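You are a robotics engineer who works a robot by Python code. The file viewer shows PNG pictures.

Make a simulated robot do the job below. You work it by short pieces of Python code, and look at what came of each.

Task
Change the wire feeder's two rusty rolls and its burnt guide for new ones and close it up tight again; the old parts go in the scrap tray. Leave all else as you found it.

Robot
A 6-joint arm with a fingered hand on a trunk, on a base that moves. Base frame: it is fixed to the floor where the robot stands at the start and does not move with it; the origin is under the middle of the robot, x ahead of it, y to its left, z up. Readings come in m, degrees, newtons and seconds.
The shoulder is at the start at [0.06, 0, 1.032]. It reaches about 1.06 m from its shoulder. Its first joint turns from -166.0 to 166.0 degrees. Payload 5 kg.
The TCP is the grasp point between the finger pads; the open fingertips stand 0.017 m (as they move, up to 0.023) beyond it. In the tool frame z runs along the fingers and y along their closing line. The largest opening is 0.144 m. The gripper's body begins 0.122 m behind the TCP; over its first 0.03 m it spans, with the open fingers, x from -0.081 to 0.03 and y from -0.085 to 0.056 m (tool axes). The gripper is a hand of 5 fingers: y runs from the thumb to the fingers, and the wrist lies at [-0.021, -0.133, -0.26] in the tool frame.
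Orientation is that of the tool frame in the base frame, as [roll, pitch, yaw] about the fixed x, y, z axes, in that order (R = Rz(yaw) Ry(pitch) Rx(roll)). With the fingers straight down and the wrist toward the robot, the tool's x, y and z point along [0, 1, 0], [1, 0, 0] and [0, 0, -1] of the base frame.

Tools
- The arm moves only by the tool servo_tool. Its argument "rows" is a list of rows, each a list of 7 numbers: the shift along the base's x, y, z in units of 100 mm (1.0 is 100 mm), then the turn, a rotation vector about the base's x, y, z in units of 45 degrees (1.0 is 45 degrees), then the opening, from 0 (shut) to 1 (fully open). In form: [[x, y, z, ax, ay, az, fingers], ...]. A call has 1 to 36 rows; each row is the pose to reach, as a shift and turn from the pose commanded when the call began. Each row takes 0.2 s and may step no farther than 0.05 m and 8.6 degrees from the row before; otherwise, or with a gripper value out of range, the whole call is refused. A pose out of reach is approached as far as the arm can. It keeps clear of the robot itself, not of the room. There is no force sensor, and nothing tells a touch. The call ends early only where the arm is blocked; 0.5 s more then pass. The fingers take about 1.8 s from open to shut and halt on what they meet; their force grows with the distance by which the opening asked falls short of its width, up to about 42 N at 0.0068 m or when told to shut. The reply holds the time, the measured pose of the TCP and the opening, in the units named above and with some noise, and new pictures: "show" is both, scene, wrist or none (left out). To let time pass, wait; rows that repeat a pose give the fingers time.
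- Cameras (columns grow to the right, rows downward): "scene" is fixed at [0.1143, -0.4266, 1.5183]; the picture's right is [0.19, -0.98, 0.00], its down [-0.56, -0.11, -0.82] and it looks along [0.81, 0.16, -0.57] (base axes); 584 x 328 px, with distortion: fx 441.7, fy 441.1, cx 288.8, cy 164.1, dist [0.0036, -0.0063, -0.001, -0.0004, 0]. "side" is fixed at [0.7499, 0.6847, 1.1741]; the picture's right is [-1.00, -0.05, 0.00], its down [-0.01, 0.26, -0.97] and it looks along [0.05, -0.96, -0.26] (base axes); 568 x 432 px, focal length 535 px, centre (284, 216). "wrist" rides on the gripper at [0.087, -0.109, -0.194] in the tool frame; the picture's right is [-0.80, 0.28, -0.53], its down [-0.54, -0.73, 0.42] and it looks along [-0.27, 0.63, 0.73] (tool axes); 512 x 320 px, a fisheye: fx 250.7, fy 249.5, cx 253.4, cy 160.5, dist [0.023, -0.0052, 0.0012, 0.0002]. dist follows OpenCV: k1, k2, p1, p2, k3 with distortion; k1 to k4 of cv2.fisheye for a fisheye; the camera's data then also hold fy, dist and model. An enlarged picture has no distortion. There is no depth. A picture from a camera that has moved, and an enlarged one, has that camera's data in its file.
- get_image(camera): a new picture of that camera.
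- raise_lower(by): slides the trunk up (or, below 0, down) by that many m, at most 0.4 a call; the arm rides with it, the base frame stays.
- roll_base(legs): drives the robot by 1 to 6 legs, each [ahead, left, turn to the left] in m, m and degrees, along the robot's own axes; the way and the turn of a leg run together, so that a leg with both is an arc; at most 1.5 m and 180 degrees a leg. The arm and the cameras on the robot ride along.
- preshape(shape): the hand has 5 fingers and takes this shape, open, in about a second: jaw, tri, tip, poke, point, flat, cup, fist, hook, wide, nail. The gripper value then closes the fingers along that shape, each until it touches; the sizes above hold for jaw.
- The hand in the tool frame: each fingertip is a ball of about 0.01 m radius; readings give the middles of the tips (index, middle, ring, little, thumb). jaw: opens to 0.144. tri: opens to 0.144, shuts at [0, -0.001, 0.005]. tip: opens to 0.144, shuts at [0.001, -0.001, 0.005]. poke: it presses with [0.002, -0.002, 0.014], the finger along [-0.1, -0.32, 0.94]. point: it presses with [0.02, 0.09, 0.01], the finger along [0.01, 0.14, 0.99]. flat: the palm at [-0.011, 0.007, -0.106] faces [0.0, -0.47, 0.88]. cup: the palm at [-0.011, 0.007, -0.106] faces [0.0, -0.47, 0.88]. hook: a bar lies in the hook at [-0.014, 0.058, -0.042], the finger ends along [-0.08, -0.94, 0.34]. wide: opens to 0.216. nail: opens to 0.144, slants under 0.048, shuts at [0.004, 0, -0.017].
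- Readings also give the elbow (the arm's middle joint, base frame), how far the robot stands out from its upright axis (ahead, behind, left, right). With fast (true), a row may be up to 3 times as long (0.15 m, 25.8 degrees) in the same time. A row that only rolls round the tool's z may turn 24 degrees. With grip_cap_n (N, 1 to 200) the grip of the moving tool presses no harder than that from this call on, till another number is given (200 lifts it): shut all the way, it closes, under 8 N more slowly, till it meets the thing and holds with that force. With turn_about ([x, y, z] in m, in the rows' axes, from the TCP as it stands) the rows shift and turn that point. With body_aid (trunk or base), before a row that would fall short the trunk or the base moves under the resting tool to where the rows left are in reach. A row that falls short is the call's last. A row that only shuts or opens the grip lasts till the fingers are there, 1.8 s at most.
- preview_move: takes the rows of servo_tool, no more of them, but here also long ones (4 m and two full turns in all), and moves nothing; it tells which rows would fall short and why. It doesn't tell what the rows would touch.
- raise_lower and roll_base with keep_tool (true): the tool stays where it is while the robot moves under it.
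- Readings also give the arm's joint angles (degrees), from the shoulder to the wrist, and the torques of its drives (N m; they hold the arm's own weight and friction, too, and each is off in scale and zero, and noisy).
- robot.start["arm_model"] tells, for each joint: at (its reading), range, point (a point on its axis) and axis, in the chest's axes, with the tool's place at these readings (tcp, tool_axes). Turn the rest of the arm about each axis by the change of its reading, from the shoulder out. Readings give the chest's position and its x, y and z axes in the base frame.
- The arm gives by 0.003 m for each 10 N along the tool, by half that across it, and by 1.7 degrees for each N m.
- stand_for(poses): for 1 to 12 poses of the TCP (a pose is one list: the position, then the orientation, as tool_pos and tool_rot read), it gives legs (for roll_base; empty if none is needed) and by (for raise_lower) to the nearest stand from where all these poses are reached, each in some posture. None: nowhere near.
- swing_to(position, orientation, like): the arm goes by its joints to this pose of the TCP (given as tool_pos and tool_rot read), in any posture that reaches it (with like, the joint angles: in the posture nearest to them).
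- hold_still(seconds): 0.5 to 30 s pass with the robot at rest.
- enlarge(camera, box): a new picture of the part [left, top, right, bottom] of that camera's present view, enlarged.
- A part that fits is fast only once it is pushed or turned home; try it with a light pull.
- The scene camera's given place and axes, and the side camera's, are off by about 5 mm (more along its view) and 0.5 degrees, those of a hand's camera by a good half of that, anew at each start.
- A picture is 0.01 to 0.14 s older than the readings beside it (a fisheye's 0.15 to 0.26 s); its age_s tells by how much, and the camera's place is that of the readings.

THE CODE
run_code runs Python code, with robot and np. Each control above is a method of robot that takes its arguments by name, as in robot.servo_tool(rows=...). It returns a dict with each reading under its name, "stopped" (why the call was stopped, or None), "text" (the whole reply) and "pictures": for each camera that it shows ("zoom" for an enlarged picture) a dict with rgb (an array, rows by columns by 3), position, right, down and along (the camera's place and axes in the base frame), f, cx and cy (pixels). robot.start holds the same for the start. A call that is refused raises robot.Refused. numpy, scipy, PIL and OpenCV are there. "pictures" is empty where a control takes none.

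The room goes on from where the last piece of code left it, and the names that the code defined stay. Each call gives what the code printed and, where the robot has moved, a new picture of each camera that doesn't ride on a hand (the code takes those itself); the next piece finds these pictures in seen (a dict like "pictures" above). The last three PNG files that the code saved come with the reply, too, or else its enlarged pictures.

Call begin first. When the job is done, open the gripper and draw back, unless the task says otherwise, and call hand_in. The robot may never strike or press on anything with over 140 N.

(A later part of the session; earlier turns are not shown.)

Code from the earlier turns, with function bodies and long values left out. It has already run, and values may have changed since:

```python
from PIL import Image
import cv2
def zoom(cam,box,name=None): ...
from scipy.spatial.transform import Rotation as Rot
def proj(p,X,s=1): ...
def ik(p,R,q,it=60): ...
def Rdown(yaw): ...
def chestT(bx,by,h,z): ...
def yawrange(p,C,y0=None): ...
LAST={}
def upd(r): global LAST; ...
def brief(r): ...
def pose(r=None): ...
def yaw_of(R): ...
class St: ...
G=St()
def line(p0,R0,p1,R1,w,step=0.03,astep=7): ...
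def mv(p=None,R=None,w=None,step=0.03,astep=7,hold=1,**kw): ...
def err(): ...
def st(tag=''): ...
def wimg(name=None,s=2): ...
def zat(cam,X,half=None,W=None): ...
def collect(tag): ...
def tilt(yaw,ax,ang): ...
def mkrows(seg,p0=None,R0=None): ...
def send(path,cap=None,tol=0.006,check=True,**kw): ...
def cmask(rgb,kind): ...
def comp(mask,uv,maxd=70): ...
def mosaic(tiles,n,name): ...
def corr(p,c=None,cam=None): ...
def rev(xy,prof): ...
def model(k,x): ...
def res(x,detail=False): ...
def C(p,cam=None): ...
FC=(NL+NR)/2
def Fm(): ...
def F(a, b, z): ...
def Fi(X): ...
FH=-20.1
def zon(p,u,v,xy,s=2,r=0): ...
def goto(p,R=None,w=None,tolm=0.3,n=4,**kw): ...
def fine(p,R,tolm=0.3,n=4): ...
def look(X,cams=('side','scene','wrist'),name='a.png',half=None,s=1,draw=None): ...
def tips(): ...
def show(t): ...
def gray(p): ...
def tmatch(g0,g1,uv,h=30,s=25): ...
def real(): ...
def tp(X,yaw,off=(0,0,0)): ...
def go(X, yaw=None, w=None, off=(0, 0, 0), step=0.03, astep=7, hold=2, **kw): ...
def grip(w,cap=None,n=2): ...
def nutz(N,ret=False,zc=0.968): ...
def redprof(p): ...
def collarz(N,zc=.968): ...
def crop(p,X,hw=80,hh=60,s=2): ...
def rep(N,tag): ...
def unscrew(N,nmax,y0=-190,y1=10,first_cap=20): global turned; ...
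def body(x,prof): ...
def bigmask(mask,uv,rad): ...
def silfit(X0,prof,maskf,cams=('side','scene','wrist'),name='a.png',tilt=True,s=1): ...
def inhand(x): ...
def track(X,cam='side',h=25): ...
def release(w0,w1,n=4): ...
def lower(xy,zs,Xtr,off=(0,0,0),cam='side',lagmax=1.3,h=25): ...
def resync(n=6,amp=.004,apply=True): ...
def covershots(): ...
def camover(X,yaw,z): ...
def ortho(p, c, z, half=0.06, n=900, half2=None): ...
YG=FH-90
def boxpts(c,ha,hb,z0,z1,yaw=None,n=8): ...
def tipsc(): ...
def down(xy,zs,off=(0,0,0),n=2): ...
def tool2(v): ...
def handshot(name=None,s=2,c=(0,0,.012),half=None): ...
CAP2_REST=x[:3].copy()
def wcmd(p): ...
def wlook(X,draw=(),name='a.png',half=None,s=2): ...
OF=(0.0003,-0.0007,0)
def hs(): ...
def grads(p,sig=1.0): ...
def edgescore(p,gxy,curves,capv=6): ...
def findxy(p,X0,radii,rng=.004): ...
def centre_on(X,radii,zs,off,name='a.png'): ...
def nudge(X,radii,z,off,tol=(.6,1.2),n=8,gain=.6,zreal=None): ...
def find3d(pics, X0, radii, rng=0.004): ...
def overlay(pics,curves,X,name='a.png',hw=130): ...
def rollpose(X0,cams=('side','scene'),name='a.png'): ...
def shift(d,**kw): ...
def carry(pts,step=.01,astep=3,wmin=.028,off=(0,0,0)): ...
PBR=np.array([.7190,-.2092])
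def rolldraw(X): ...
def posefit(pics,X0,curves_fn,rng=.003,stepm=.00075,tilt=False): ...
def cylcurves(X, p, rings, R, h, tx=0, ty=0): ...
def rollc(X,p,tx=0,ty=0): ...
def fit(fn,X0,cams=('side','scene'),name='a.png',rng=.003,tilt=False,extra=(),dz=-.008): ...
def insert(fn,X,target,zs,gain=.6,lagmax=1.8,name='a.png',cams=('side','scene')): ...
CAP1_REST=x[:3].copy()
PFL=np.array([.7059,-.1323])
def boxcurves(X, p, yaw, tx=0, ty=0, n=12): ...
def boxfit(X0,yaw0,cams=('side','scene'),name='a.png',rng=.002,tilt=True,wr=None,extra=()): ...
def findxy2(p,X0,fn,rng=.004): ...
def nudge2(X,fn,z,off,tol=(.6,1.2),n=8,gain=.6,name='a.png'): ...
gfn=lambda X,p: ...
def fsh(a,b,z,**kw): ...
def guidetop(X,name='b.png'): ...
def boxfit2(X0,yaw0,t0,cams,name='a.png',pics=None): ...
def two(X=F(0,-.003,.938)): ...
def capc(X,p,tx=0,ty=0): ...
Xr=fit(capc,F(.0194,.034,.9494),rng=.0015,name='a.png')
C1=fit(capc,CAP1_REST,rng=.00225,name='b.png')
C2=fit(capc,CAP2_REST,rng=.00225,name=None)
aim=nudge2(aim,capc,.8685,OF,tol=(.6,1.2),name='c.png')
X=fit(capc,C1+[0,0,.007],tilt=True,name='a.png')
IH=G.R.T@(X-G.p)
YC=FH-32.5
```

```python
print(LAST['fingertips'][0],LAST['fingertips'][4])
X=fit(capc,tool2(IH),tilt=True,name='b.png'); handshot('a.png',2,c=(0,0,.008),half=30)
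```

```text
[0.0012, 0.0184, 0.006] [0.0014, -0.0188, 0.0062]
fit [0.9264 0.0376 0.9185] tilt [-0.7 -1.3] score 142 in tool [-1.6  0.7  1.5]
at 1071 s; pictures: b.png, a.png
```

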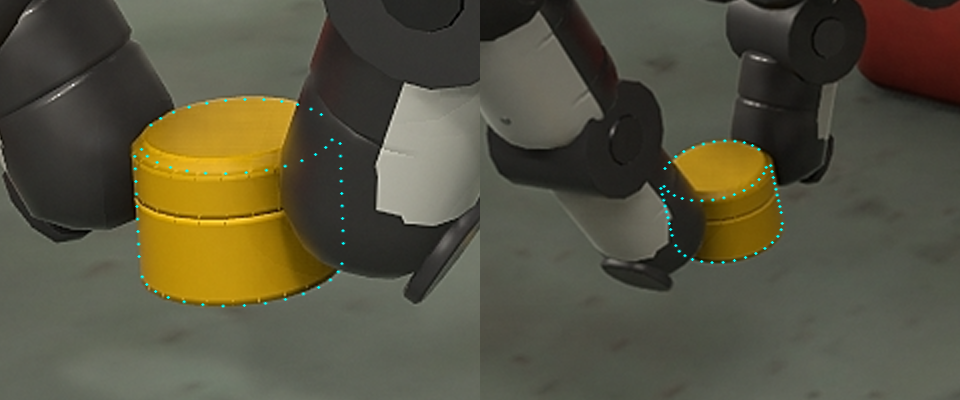

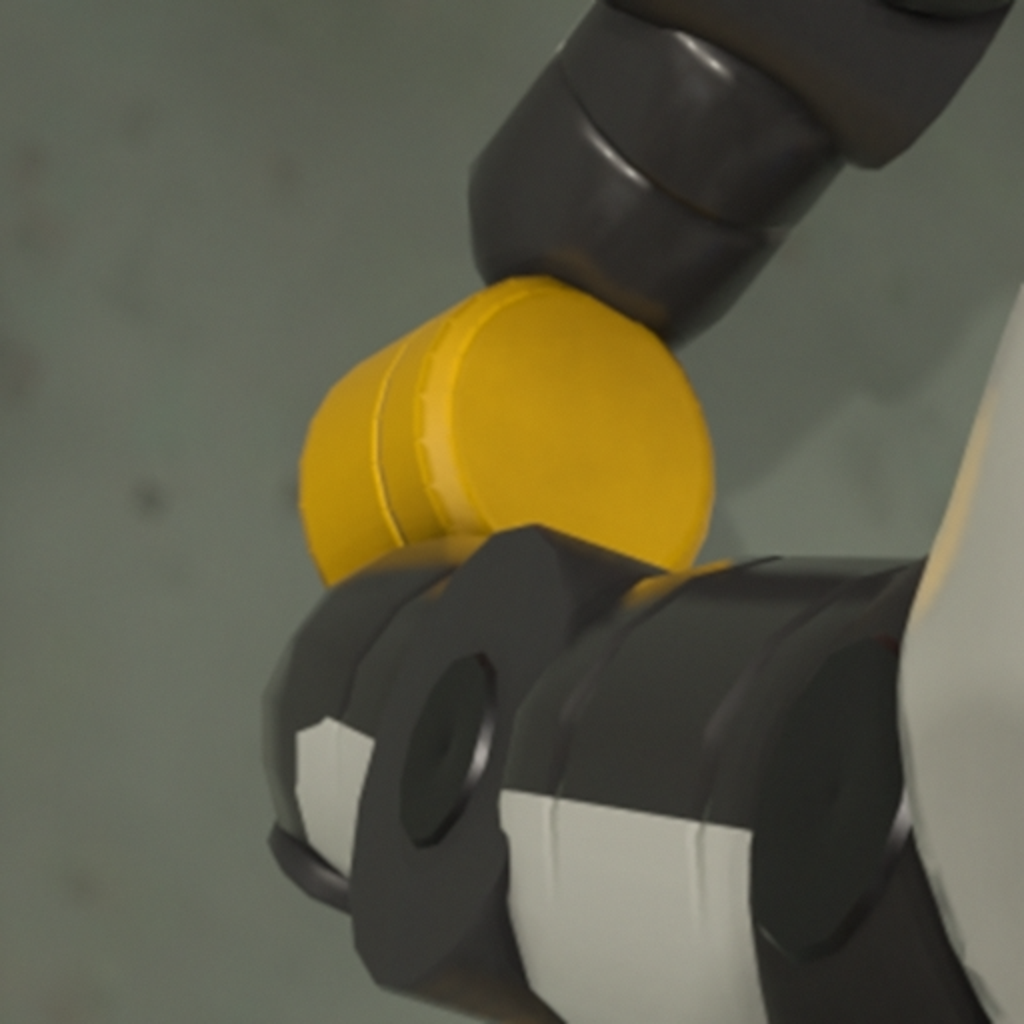

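```python
IH=G.R.T@(X-G.p)
go(np.r_[G.p[:2],.875],step=.008); down(G.p[:2],(.870,.868))
print(release(.018,.032)); C1=fit(capc,np.r_[tool2(IH)[:2],.8665],rng=.00225,name=None)
OFC=(0.0009,-0.0005,0)
aim=nudge2(np.r_[G.p[:2],.8665],capc,.8685,OFC,tol=(.5,1.0),name=None,n=10)
down(aim,(.8672,),OFC)
p=wcmd(C(zat('wrist',C1))); p['position']=p['position']+[0,0,.0007]; Xw,s=findxy2(p,aim,capc); print('in tool',(G.R.T@(Xw-G.p)*1000).round(1))
print(grip(0,cap=8,n=3),LAST['fingertips'][0],LAST['fingertips'][4])
def fixshot(): return zoom('wrist',[222,185,282,245])['rgb']
def ycent():
    im=fixshot(); m=cmask(im,'yellow'); P=bigmask(m,(256,230),170); return P[:,0].min(),P[:,0].max(),P[:,1].min()
print(ycent()); shift([0,0,.008],step=.002); upd(robot.hold_still(seconds=.5)); print(LAST['grip_width'],ycent())
X=fit(capc,C1+[0,0,.007],tilt=True,name='a.png'); IH=G.R.T@(X-G.p); Image.fromarray(fixshot()).save('b.png')
```

```text
0.8700 err [-0.2 -0.9  0. ] w 0.0135 tq [-1.76, -24.75, 2.06, -15.38, -0.57, -1.38, -0.18] [0.0012, 0.0184, 0.006] [0.0014, -0.0188, 0.0062]
0.8680 err [ 0.9 -0.7  0.3] w 0.0135 tq [-1.2, -25.03, 1.84, -15.14, -0.61, -1.33, -0.16] [0.0012, 0.0184, 0.006] [0.0014, -0.0188, 0.0062]
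0.0305
fit [0.9274 0.0378 0.8666] tilt [] score 172 in tool [-1.   1.6  1.4]
in tool err [ 1.2 -1. ] score 88 [ 0.6 -0.6  1.9]
in tool err [-1.1 -0.4] score 91 [ 0.7 -0.4  0.5]
in tool err [-0.3  0.9] score 88 [ 0.5  0.6 -0.2]
0.8672 err [-0.3  0.1  0. ] w 0.0306 tq [-0.88, -25.63, 1.84, -15.59, -0.65, -1.32, -0.17] [0.0, 0.0251, 0.0064] [0.0006, -0.0271, 0.005]
in tool [0.1 1.4 0.7]
0.0178 [0.0012, 0.0192, 0.0066] [0.0005, -0.0192, 0.0046]
(np.int64(101), np.int64(319), np.int64(137))
0.0178 (np.int64(101), np.int64(319), np.int64(137))
fit [0.9272 0.0386 0.8752] tilt [-2.3 -1.5] score 140 in tool [ 0.4  1.5 -0. ]
at 1085 s; pictures: scene, side, a.png, b.png
```

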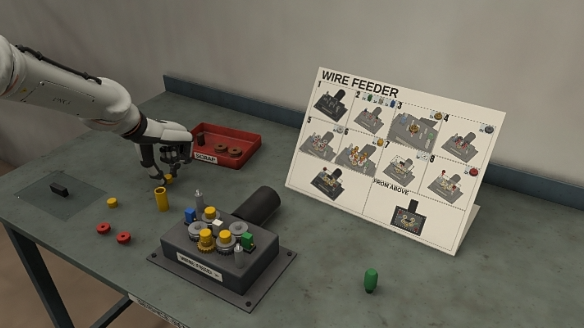

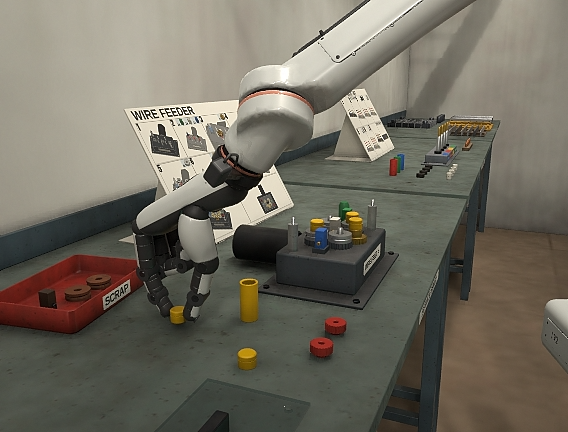

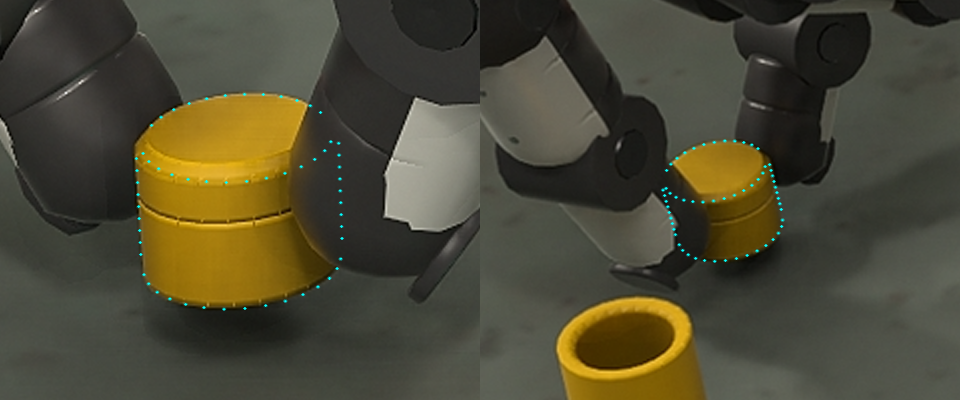

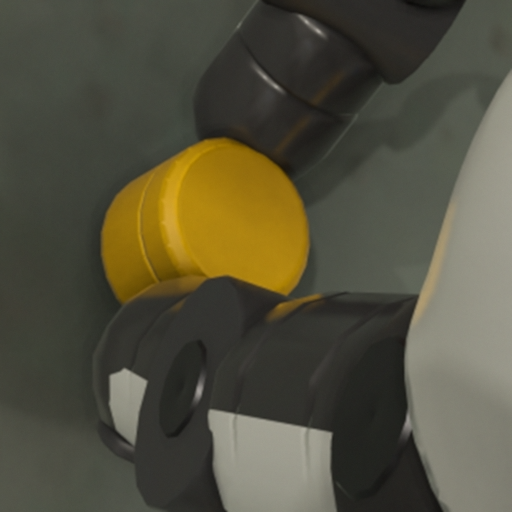

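```python
def carry2(pts,off,chk=3,**kw):
    y0=np.array(ycent())
    for i,pt in enumerate(pts):
        carry([pt],wmin=.008,off=off,**kw)
        if i<chk:
            upd(robot.hold_still(seconds=.5)); d=np.array(ycent())-y0; print('  creep px',d)
            if np.abs(d).max()>12: raise RuntimeError('creep')
carry2([(F(.14,.25,.92),-20),(F(.13,.2,.96),-30),(F(.10,.12,.995),-45),(F(.02,.05,.995),YC),([*PFL,.98],YC),([*PFL,.965],YC)],(IH[0],IH[1],0))
upd(robot.hold_still(seconds=.5)); X=fit(capc,tool2(IH),tilt=True,name='b.png'); print((X[:2]-PFL)*1000)
```

```text
w 0.0181; 
  creep px [-1 -3 -4]
w 0.0176; 
  creep px [-6 -8 -4]
w 0.0187; 
  creep px [-1 -3  0]
w 0.0187; 
w 0.0187; 
w 0.0186; 
fit [ 0.7069 -0.1308  0.9639] tilt [-4.   3.6] score 134 in tool [2.1 0.9 1.1]
[1.0148 1.5495]
at 1099 s; pictures: scene, side, b.png
```

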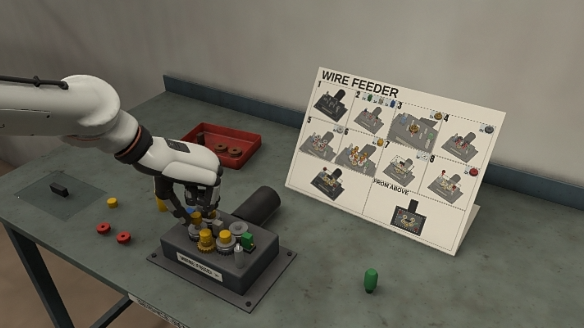

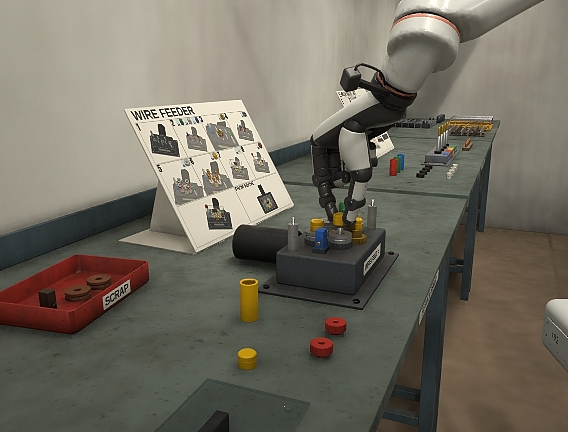

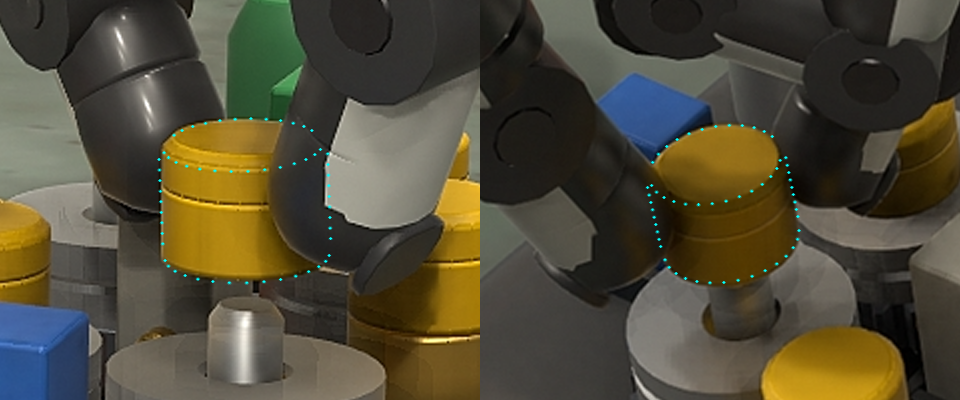

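```python
G.T=np.eye(3)
def tp(X,yaw,off=(0,0,0)):
    R=G.T@Rdown(yaw); return np.array(X,float)-R@np.array(off,float),R
def lean(rv,about):
    # turn the hand by rv (deg, base axes) about a point
    o=G.R.T@(np.array(about)-G.p); G.T=Rot.from_rotvec(rv,degrees=True).as_matrix()@G.T
    p,R=tp(about,G.yaw,o); send(line(G.p,G.R,p,R,G.w,.003,1.5)+[(p,R,G.w)]*2)
def unlean(about=None):
    lean(-Rot.from_matrix(G.T).as_rotvec(degrees=True),G.p.copy() if about is None else about); G.T=np.eye(3)
def fit2(fn,X0,h,cams=('side','scene'),name='a.png',rng=.0015,t0=(0,0)):
    pics=[C(zat(c,np.array(X0)-[0,0,.008])) for c in cams]
    X,t,s=posefit(pics,X0,lambda X,p,tx=0,ty=0:fn(X,p,t0[0]+tx,t0[1]+ty),rng,tilt=True); t=t+np.array(t0)
    if name:
        ims=[]
        for p in pics:
            im=cv2.resize(p['rgb'],None,fx=2,fy=2,interpolation=cv2.INTER_CUBIC)
            for D in fn(X,p,*t):
                for u,v in proj(p,D[::2],2): cv2.circle(im,(int(u*16),int(v*16)),14,(0,255,255),-1,cv2.LINE_AA,4)
            u,v=proj(p,X-[0,0,.01],2)[0].astype(int); ims.append(np.array(Image.fromarray(im).crop((u-240,v-200,u+240,v+200))))
        mosaic(ims,len(ims),name)
    B=X-Rot.from_rotvec([*t,0],degrees=True).as_matrix()@[0,0,h]
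    print('top',X,'bottom',B,'tilt',t.round(1),'score %.0f'%s)
    return X,t,B
lean([3.5,-3.2,0],X); X,t,B=fit2(capc,X,.016); print((B[:2]-PFL)*1000)
d=np.r_[(PFL-B[:2])*.8,.9417+.0015-B[2]]; shift(d,step=.002); X,t,B=fit2(capc,X+d,.016,name='b.png'); print((B[:2]-PFL)*1000)
```

```text
top [ 0.7064 -0.1316  0.9637] bottom [ 0.7063 -0.1317  0.9477] tilt [-0.2  0.5] score 130
[0.401  0.6351]
top [ 0.7061 -0.1304  0.9594] bottom [ 0.7061 -0.1306  0.9434] tilt [-0.7 -0.2] score 130
[0.2428 1.6917]
at 1101 s; pictures: scene, side, a.png, b.png
```

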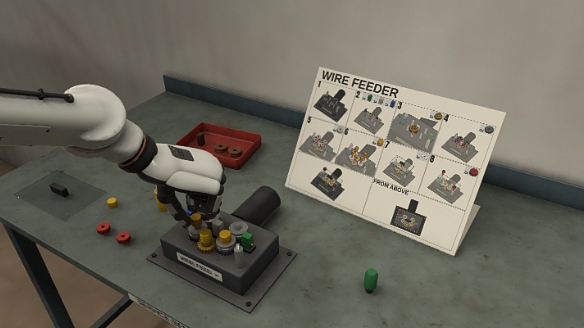

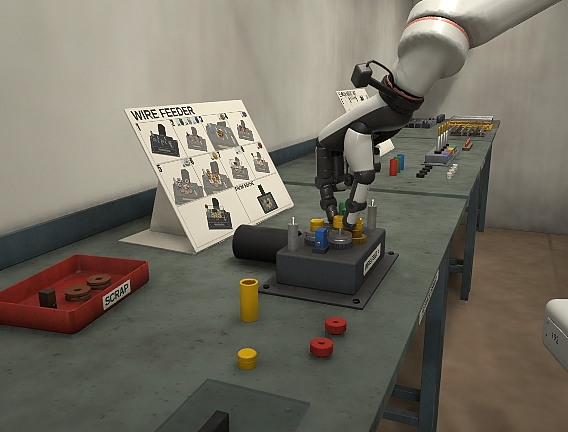

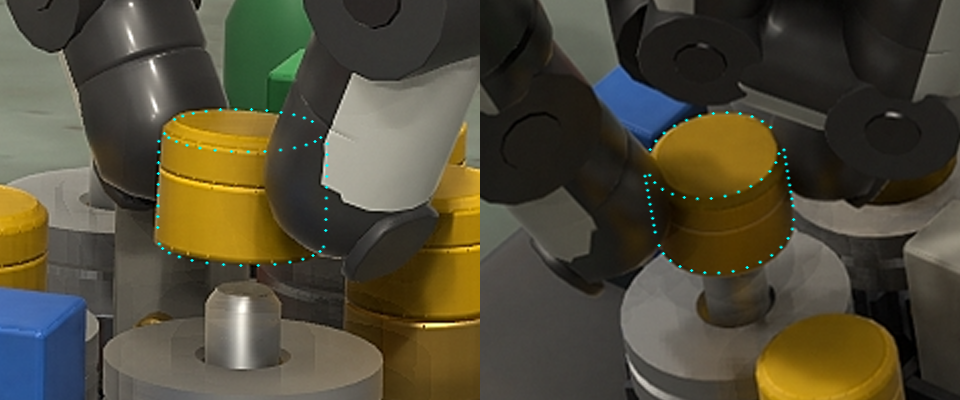

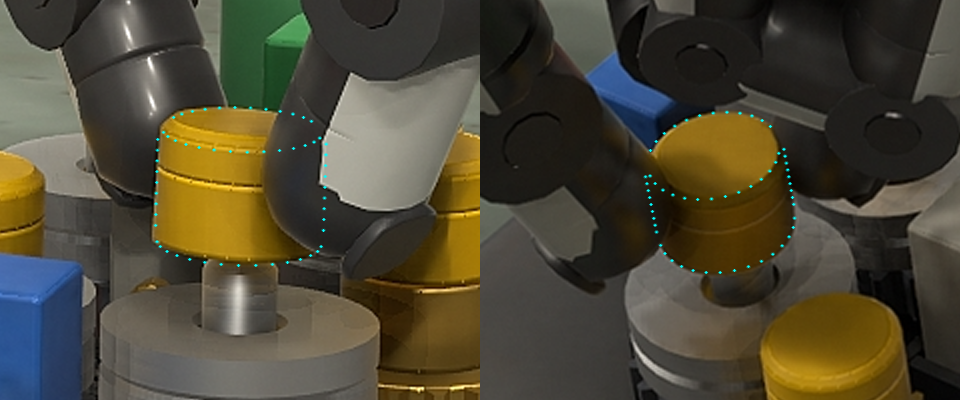

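```python
lean([0,1.7,0],B)
def servo_on(fn,X,h,target,zs,gain=.6,lagmax=1.6,tolxy=.8):
    X,t,B=fit2(fn,X,h,name=None)
    for k in range(4):
        e=target[:2]-B[:2]; print('  off',(-e*1000).round(1))
        if np.linalg.norm(e)<tolxy/1000: break
        d=np.r_[e*gain,0]; shift(d); X,t,B=fit2(fn,X+d,h,name=None)
    for z in zs:
        d=np.r_[(target[:2]-B[:2])*gain*.5,z-X[2]]; shift(d,step=.0015); X,t,B=fit2(fn,X+d,h); lag=(X[2]-z)*1000
        print('   off',((B[:2]-target[:2])*1000).round(1),'lag %.1f'%lag,'w',LAST['grip_width'],'tq',LAST['joint torques'][:4])
        if lag>lagmax: print('   HELD UP'); break
    return X
X=servo_on(capc,X,.016,PFL,(.9575,.9555,.9535,.952))
```

```text
top [ 0.7073 -0.1307  0.9593] bottom [ 0.7067 -0.1306  0.9433] tilt [0.1 2. ] score 126
  off [0.8 1.7]
top [ 0.7067 -0.1317  0.9587] bottom [ 0.7061 -0.1317  0.9427] tilt [0. 2.] score 126
  off [0.2 0.6]
top [ 0.7058 -0.1317  0.9583] bottom [ 0.7053 -0.1318  0.9423] tilt [-0.3  1.9] score 123
   off [-0.6  0.5] lag 0.8 w 0.018 tq [-1.04, -11.82, 1.45, -16.64]
top [ 0.7064 -0.1316  0.9553] bottom [ 0.7059 -0.1317  0.9393] tilt [-0.2  1.6] score 125
   off [0.  0.6] lag -0.2 w 0.018 tq [-1.75, -13.26, 1.89, -16.52]
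top [ 0.7065 -0.1323  0.9547] bottom [ 0.706  -0.1322  0.9387] tilt [0.5 2. ] score 119
   off [0.1 0.1] lag 1.2 w 0.0195 tq [-0.84, -11.53, 2.4, -16.21]
top [ 0.7065 -0.132   0.9517] bottom [ 0.7057 -0.132   0.9357] tilt [0.2 3.1] score 114
   off [-0.2  0.3] lag -0.3 w 0.0194 tq [-1.88, -12.78, 1.99, -16.12]
at 1107 s; pictures: scene, side, a.png
```

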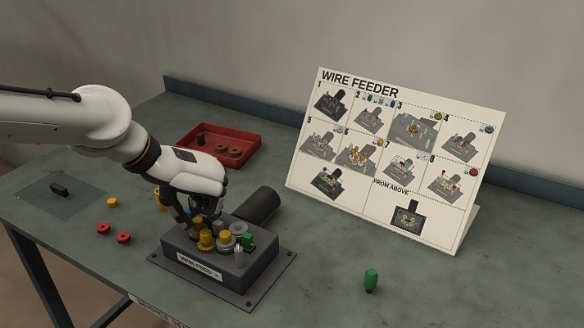

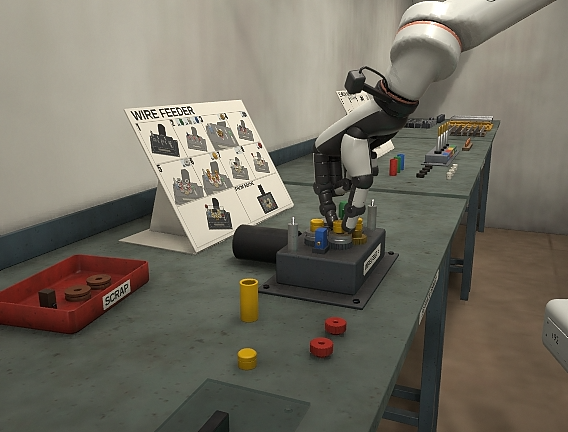

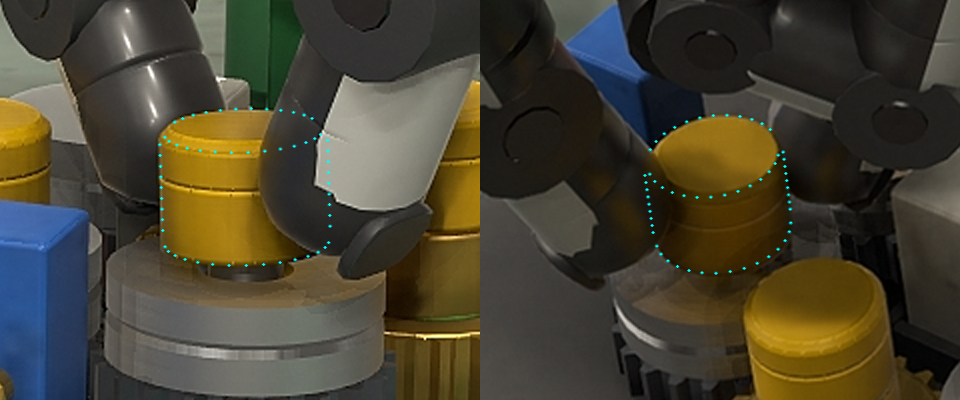

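```python
print(release(.020,.027),LAST['fingertips'][0],LAST['fingertips'][4])
assert LAST['fingertips'][0][1]-LAST['fingertips'][4][1]>.0445
shift([0,0,.03],step=.003); unlean(); go([*PFL,1.02],None,.032); go(F(.0,.25,1.02),-20,.032); go([*C2[:2],.95])
X=fit(capc,[*PFL,.950],rng=.003,name='a.png'); print((X[:2]-PFL)*1000)
go([*C2[:2],.895],off=OFC)
aim=nudge2(C2,capc,.878,OFC,tol=(1,1.5),n=3,name=None)
aim=nudge2(aim,capc,.8682,OFC,tol=(.5,1.0),name=None,n=10)
down(aim,(.8672,),OFC)
p=wcmd(C(zat('wrist',C2))); p['position']=p['position']+[0,0,.0007]; Xw,s=findxy2(p,aim,capc); print('in tool',(G.R.T@(Xw-G.p)*1000).round(1))
```

```text
0.0249 [0.0, 0.0245, 0.0061] [0.0003, -0.0249, 0.0058]
fit [ 0.7059 -0.1322  0.9483] tilt [] score 202 in tool [-290.9  -20.5    1.7]
[-0.0343  0.1207]
in tool err [ 2.5 -2.2] score 75 [ 0.6 -1.  -0.5]
in tool err [-0.6 -1.4] score 74 [ 1.1 -0.3  0.7]
in tool err [0.9 0.2] score 85 [-1.1  0.   0.8]
in tool err [0.7 0.4] score 87 [-1.  -1.3  0. ]
in tool err [-1.4 -0.7] score 83 [ 0.4 -0.3  0.6]
in tool err [-1.4 -0.7] score 86 [1.1 0.4 0.6]
in tool err [ 2.5 -3. ] score 87 [ 1.3 -1.9  0. ]
in tool err [-0.2  0.3] score 89 [ 0.6 -0.6  1.3]
0.8672 err [-0.3 -1.1  1. ] w 0.0332 tq [-1.84, -19.68, 1.94, -13.24, -0.82, -0.42, -0.12] [-0.0001, 0.0261, 0.0063] [0.0001, -0.0275, 0.0045]
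in tool [0.5 1.4 0.8]
at 1130 s; pictures: scene, side, a.png
```

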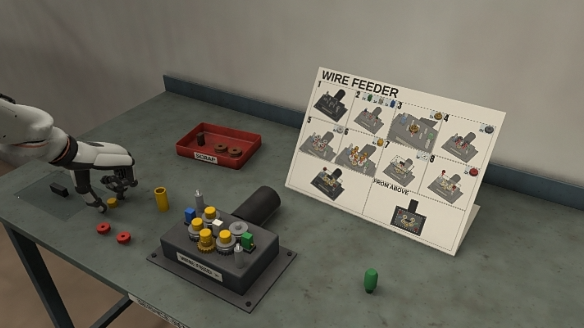

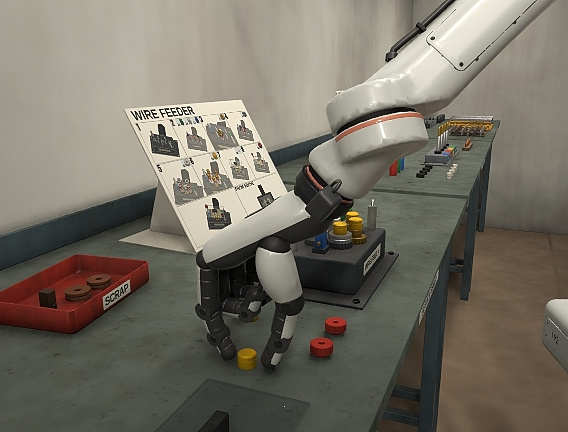

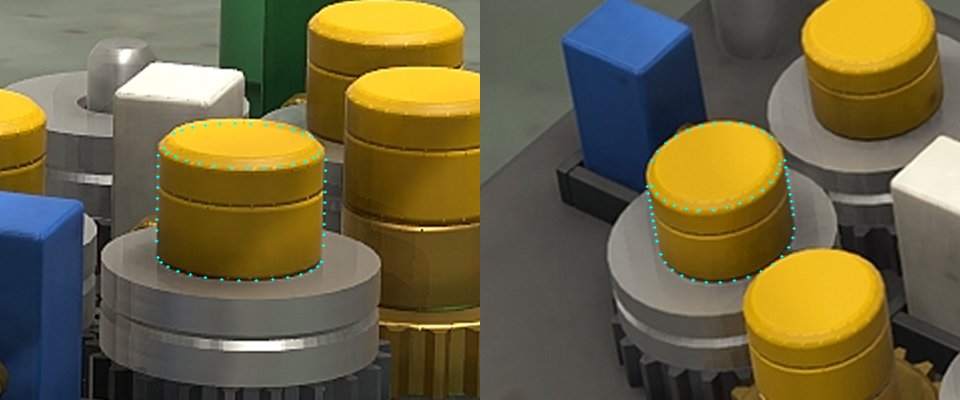

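```python
print(grip(0,cap=8,n=3),LAST['fingertips'][0],LAST['fingertips'][4])
print(ycent()); shift([0,0,.008],step=.002); upd(robot.hold_still(seconds=.5)); print(LAST['grip_width'],ycent())
X=fit(capc,C2+[0,0,.007],tilt=True,name='a.png'); IH=G.R.T@(X-G.p)
assert LAST['grip_width']>.0165
YC2=FH-33.3
carry2([(F(.01,.325,.91),-20),(F(.11,.29,.93),-20),(F(.13,.2,.96),-30),(F(.10,.12,.995),-45),(F(.05,.0,.995),YC2),([*PBR,.98],YC2),([*PBR,.965],YC2)],(IH[0],IH[1],0),chk=4)
upd(robot.hold_still(seconds=.5)); X,t,B=fit2(capc,tool2(IH),.016,rng=.003,name='b.png'); print((B[:2]-PBR)*1000)
```

```text
0.0178 [0.0012, 0.0165, 0.0058] [0.0003, -0.0211, 0.0039]
(np.int64(103), np.int64(320), np.int64(155))
0.0178 (np.int64(104), np.int64(321), np.int64(155))
fit [0.8223 0.1359 0.8741] tilt [-1.2  0. ] score 135 in tool [-0.6  0.4  1.1]
w 0.0165; 
  creep px [-2 -5 -2]
w 0.0165; 
  creep px [-2 -5 -2]
w 0.0165; 
  creep px [-3 -5 -2]
w 0.0152; 
  creep px [ 2 -2 -5]
w 0.0173; 
w 0.0182; 
w 0.0182; 
top [ 0.7195 -0.207   0.9645] bottom [ 0.718  -0.2078  0.9486] tilt [-2.8  5.4] score 124
[-1.0356  1.4258]
at 1152 s; pictures: scene, side, a.png, b.png
```

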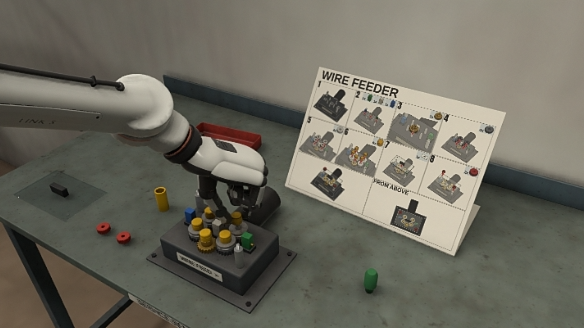

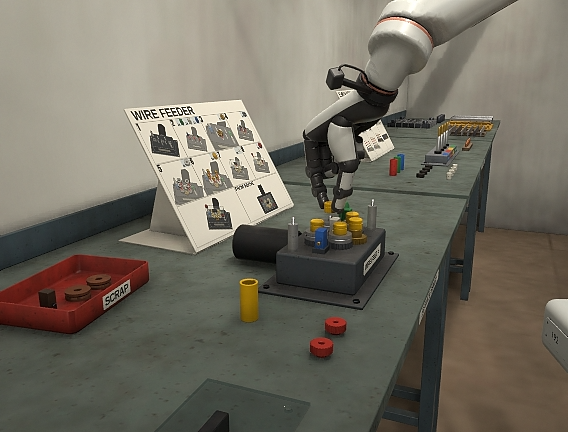

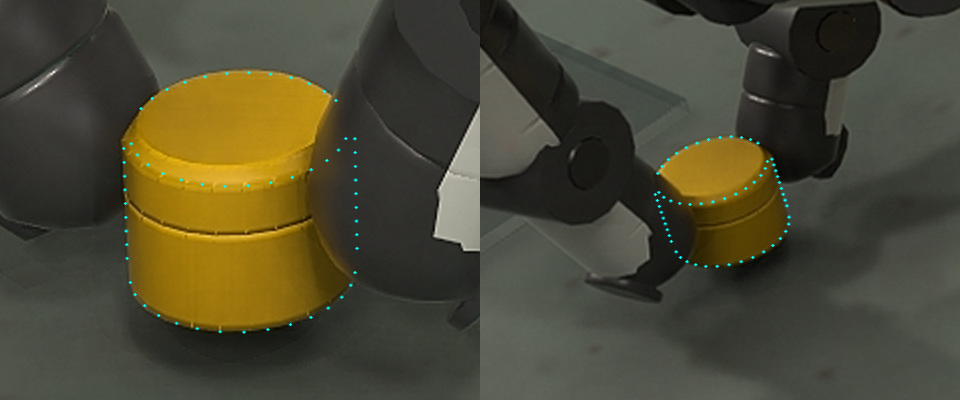

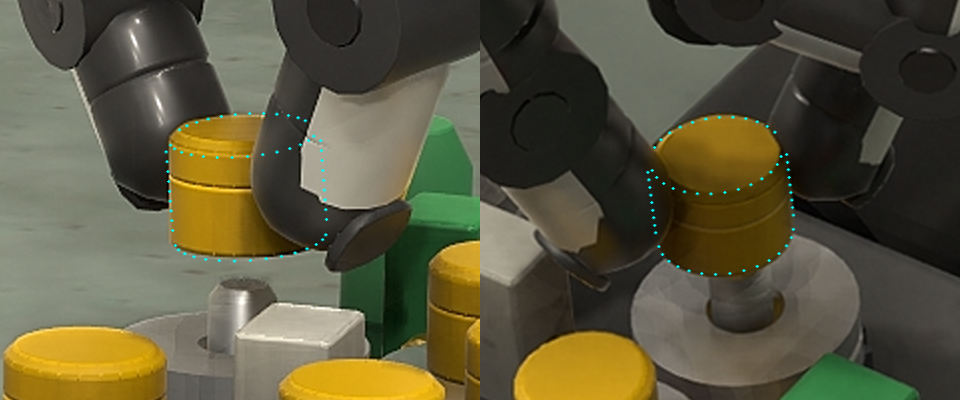

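```python
import inspect
print(G.p,G.w,G.yaw,G.T)
st()
```

```text
[ 0.7192 -0.2086  0.965 ] 0 -53.4 [[1. 0. 0.]
 [0. 1. 0.]
 [0. 0. 1.]]
 t 1151.9 pos [ 0.7188 -0.2069  0.9655] yaw -53.2 w 0.0182 err [-0.4  1.7  0.5] [-0.22  0.46  0.2 ] q [23.2, -6.9, 0.0, 125.5, -43.8, 38.5, 43.9]
at 1152 s; pictures: none, as the robot has not moved
```

```python
print(X,t,B)
lean([2.5,-3.3,0],X)
X,t,B=fit2(capc,X,.016)
print((B[:2]-PBR[:2])*1000)
```

```text
[ 0.7195 -0.207   0.9645] [-2.8432  5.4214] [ 0.718  -0.2078  0.9486]
top [ 0.7189 -0.2074  0.9646] bottom [ 0.7188 -0.2079  0.9486] tilt [-1.8  0.6] score 129
[-0.2442  1.3459]
at 1153 s; pictures: scene, side, a.png
```

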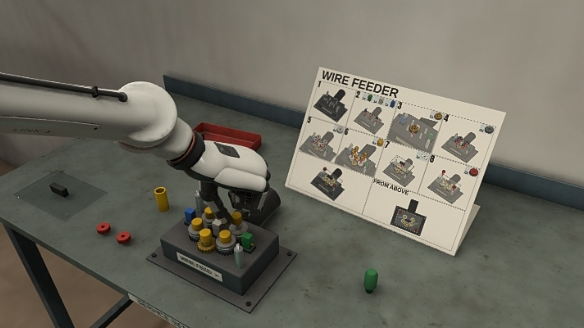

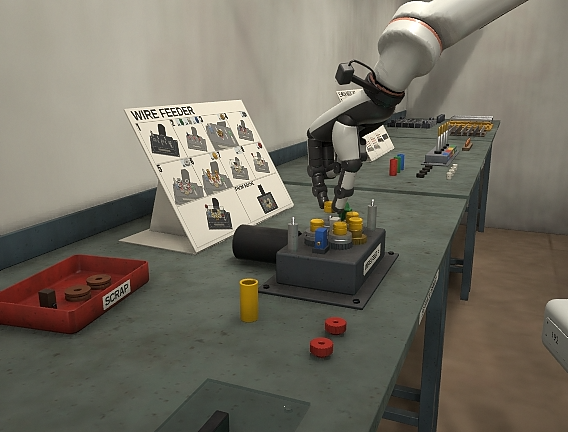

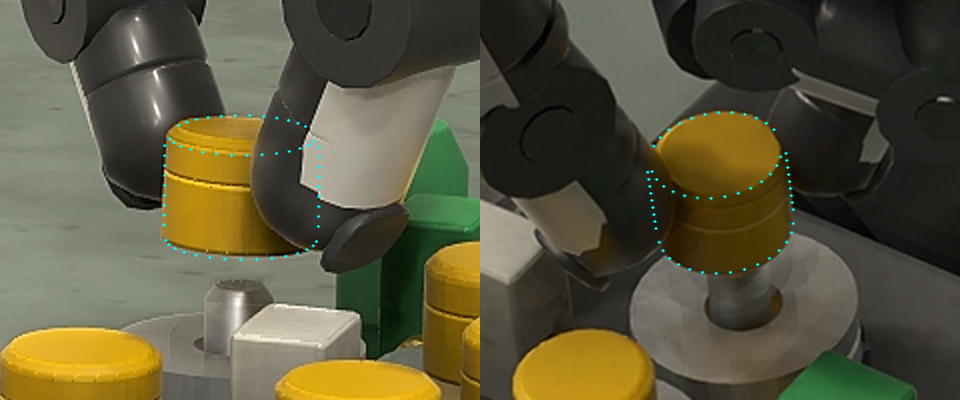

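```python
d=np.array([0,-.0008,.9432-B[2]]); shift(d,step=.002); X=X+d
X=servo_on(capc,X,.016,PBR,(.9575,.9555,.9535,.952))
st(); print(tipsc())
```

```text
top [ 0.7199 -0.2078  0.9585] bottom [ 0.7191 -0.208   0.9425] tilt [-0.7  2.6] score 122
  off [0.1 1.2]
top [ 0.7197 -0.2077  0.9585] bottom [ 0.7191 -0.208   0.9425] tilt [-0.8  2.3] score 121
  off [0.1 1.2]
top [ 0.7194 -0.2089  0.9591] bottom [ 0.7187 -0.2092  0.9431] tilt [-1.   2.4] score 122
  off [-0.3  0. ]
top [ 0.7199 -0.209   0.9576] bottom [ 0.7193 -0.2092  0.9416] tilt [-1.   2.1] score 120
   off [ 0.3 -0. ] lag 0.1 w 0.0178 tq [-1.73, -15.44, 1.91, -16.74]
top [ 0.7193 -0.2089  0.9549] bottom [ 0.7185 -0.2092  0.9389] tilt [-1.1  2.6] score 116
   off [-0.5 -0. ] lag -0.6 w 0.0178 tq [-1.5, -14.4, 1.77, -16.68]
top [ 0.7189 -0.2092  0.9538] bottom [ 0.7184 -0.2096  0.9378] tilt [-1.4  1.7] score 114
   off [-0.6 -0.4] lag 0.3 w 0.0178 tq [-0.88, -14.61, 2.22, -16.15]
top [ 0.7189 -0.2093  0.9519] bottom [ 0.7188 -0.2096  0.9359] tilt [-0.9  0.3] score 106
   off [-0.2 -0.4] lag -0.1 w 0.0175 tq [-0.85, -15.18, 1.98, -16.66]
 t 1159.2 pos [ 0.7188 -0.2109  0.9531] yaw -53.1 w 0.0175 err [-0.6 -0.2  0.5] [-0.2   0.03  0.29] q [26.1, -7.3, 0.0, 128.1, -37.6, 31.3, 42.9]
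[[ 0.7314 -0.2247  0.9469]
 [ 0.7079 -0.1939  0.9489]]
at 1159 s; pictures: scene, side, a.png
```

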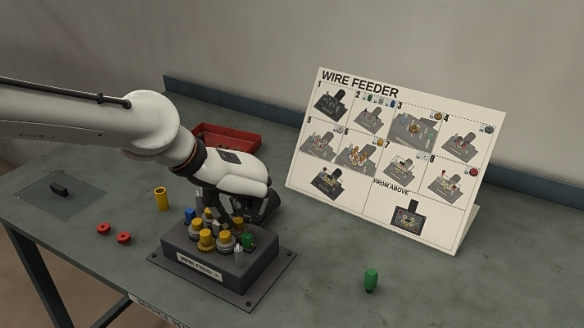

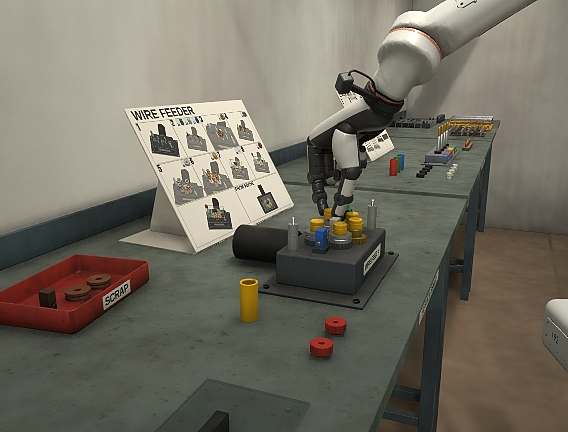

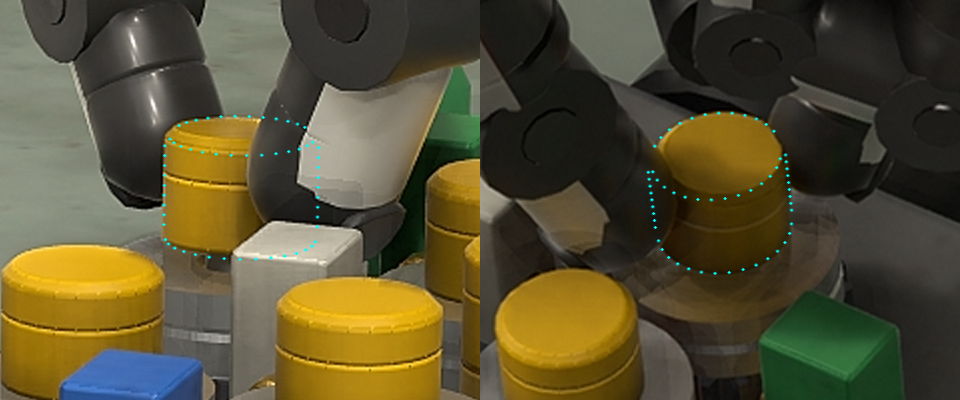

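```python
print(release(.016/.144 if G.w<1 and False else 0.016,0.0255,5) if False else '')
```

```text
at 1159 s; pictures: none, as the robot has not moved
```

```python
print(release(0.016,0.0255,5)); st(); print(tipsc())
X,t,B=fit2(capc,[*PBR[:2],.950],.016,rng=.003)
```

```text
0.0278
 t 1161.6 pos [ 0.7193 -0.211   0.9527] yaw -53.1 w 0.0278 err [-0.1 -0.3  0.1] [-0.2   0.03  0.29] q [26.1, -7.2, 0.0, 128.1, -37.7, 31.2, 43.1]
[[ 0.7354 -0.2291  0.9477]
 [ 0.706  -0.1914  0.9487]]
top [ 0.7195 -0.2088  0.9487] bottom [ 0.7183 -0.2099  0.9328] tilt [-4.1  4.6] score 128
at 1162 s; pictures: scene, side, a.png
```

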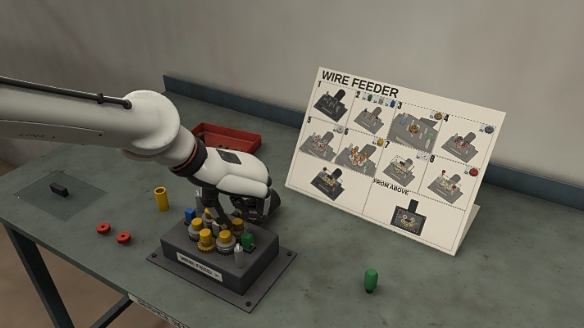

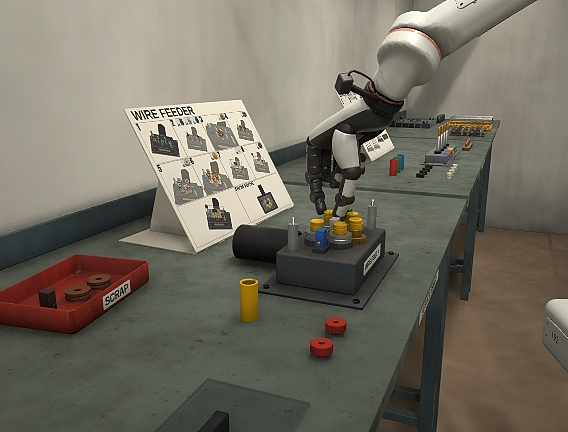

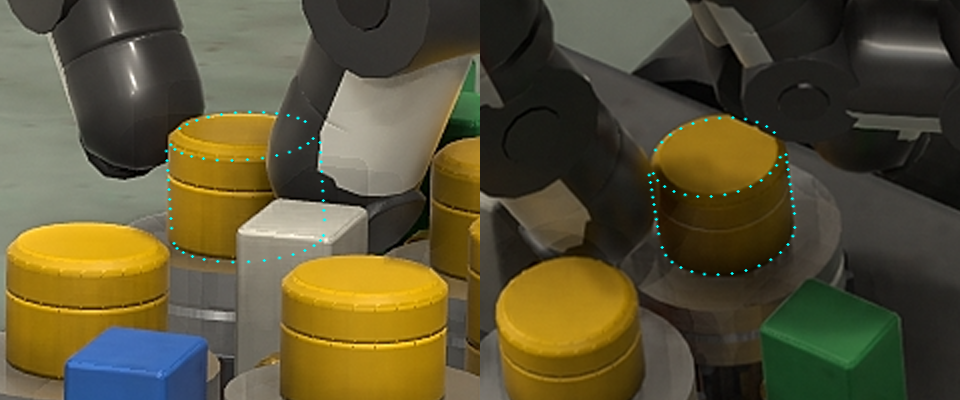

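```python
shift([0,0,.006],step=.0015)
X,t,B=fit2(capc,[*PBR[:2],.9487],.016,rng=.002,name=None)
shift([0,0,.02],step=.003)
shift([0,0,.05],step=.01)
unlean(); st()
for P in (PFL,PBR,F(.0194,.034),F(-.0194,-.034),F(-.0349,0)):
    fit2(capc,[*P[:2],.9487],.016,rng=.002,name=None)
look([*FC[:2],.94],cams=('side','scene'),name='v',s=2)
```

```text
top [ 0.7193 -0.2085  0.9485] bottom [ 0.719  -0.2098  0.9325] tilt [-4.5  1.1] score 128
 t 1167.5 pos [ 0.7199 -0.2102  1.0297] yaw -53.2 w 0.0278 err [0.5 0.5 1.1] [-0.2  0.1  0.2] q [23.6, -10.4, 0.0, 119.5, -39.8, 47.5, 33.2]
Traceback (most recent call last):
  File "code108", line 6, in <module>
    for P in (PFL,PBR,F(.0194,.034),F(-.0194,-.034),F(-.0349,0)):
                      ~^^^^^^^^^^^^
TypeError: F() missing 1 required positional argument: 'z'
at 1168 s; pictures: scene, side, 2339_zoom.png, 2340_zoom.png
```

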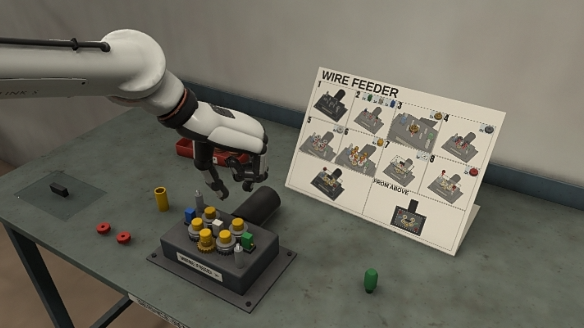

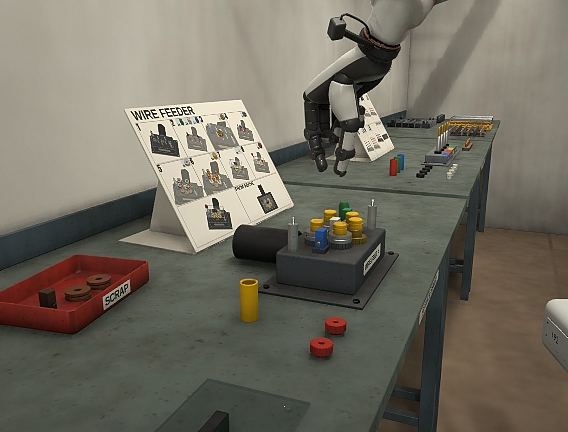

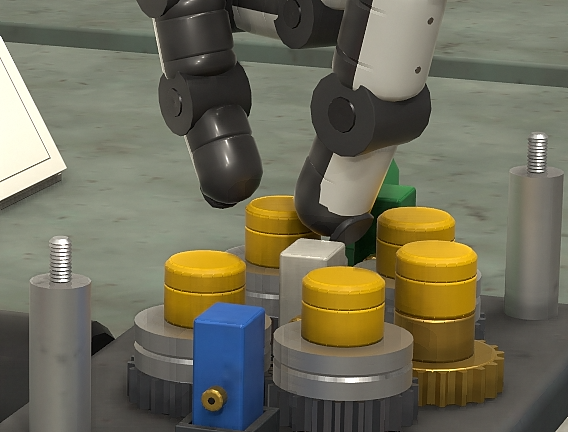

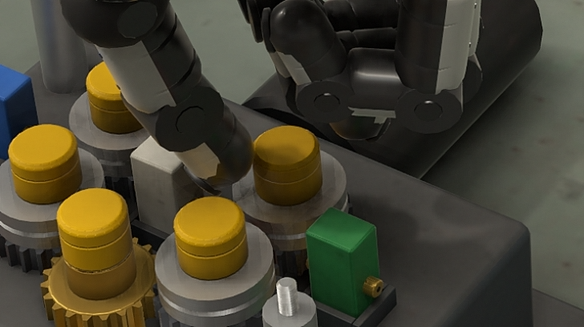

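```python
CAPS=[PFL[:2],PBR[:2],F(.0194,.034,0)[:2],F(-.0194,-.034,0)[:2],F(-.0349,0,0)[:2]]
for P in CAPS:
    fit2(capc,[*P[:2],.9487],.016,rng=.002,name=None)
go([*PBR[:2],1.05],-20)
upd(robot.preshape(shape='poke')); print(LAST['text']); G.w=LAST['grip_width']
look([*FC[:2],.94],cams=('side','scene'),name='v',s=2)
```

```text
top [ 0.7058 -0.132   0.9482] bottom [ 0.7061 -0.1324  0.9322] tilt [-1.5 -1. ] score 205
top [ 0.719  -0.2092  0.9483] bottom [ 0.719  -0.2097  0.9323] tilt [-1.7 -0.3] score 185
top [ 0.7422 -0.1452  0.9489] bottom [ 0.7424 -0.1456  0.9329] tilt [-1.7 -0.6] score 179
top [ 0.6821 -0.1955  0.9488] bottom [ 0.6823 -0.196   0.9328] tilt [-1.7 -0.8] score 188
top [ 0.6799 -0.1576  0.949 ] bottom [ 0.6795 -0.159   0.9331] tilt [-4.9  1.7] score 185
clock: 1170.6
tool_pos: [0.7191, -0.2088, 1.0504]
tool_rot: [179.9, 0.4, 70.3]
grip_width: 0.0
shape: poke
fingertips: [[0.0027, 0.0036, 0.0063], [-0.0126, -0.0046, -0.0637], [-0.0348, -0.0113, -0.07], [-0.0545, -0.0121, -0.0788], [0.017, -0.0004, -0.0526]]
joint angles: [35.1, -10.9, 0.0, 117.1, 2.7, 44.8, -35.5]
joint torques: [-1.46, -14.21, 1.64, -17.27, 0.93, -1.39, -0.18]
elbow: [0.2563, 0.0522, 1.3879]
trunk travel left (down, up): [-0.441, 0.149]
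robot x, y, heading: [0.2222, 0.0318, -0.0]
stands out: [0.564, 0.319, 0.319, 0.337]
chest position: [0.2184, 0.0342, 1.032]
chest axes: [[1.0, -0.0014, -0.0003], [0.0014, 1.0, 0.0001], [0.0003, -0.0001, 1.0]]
at 1171 s; pictures: scene, side, v0.png, v1.png
```

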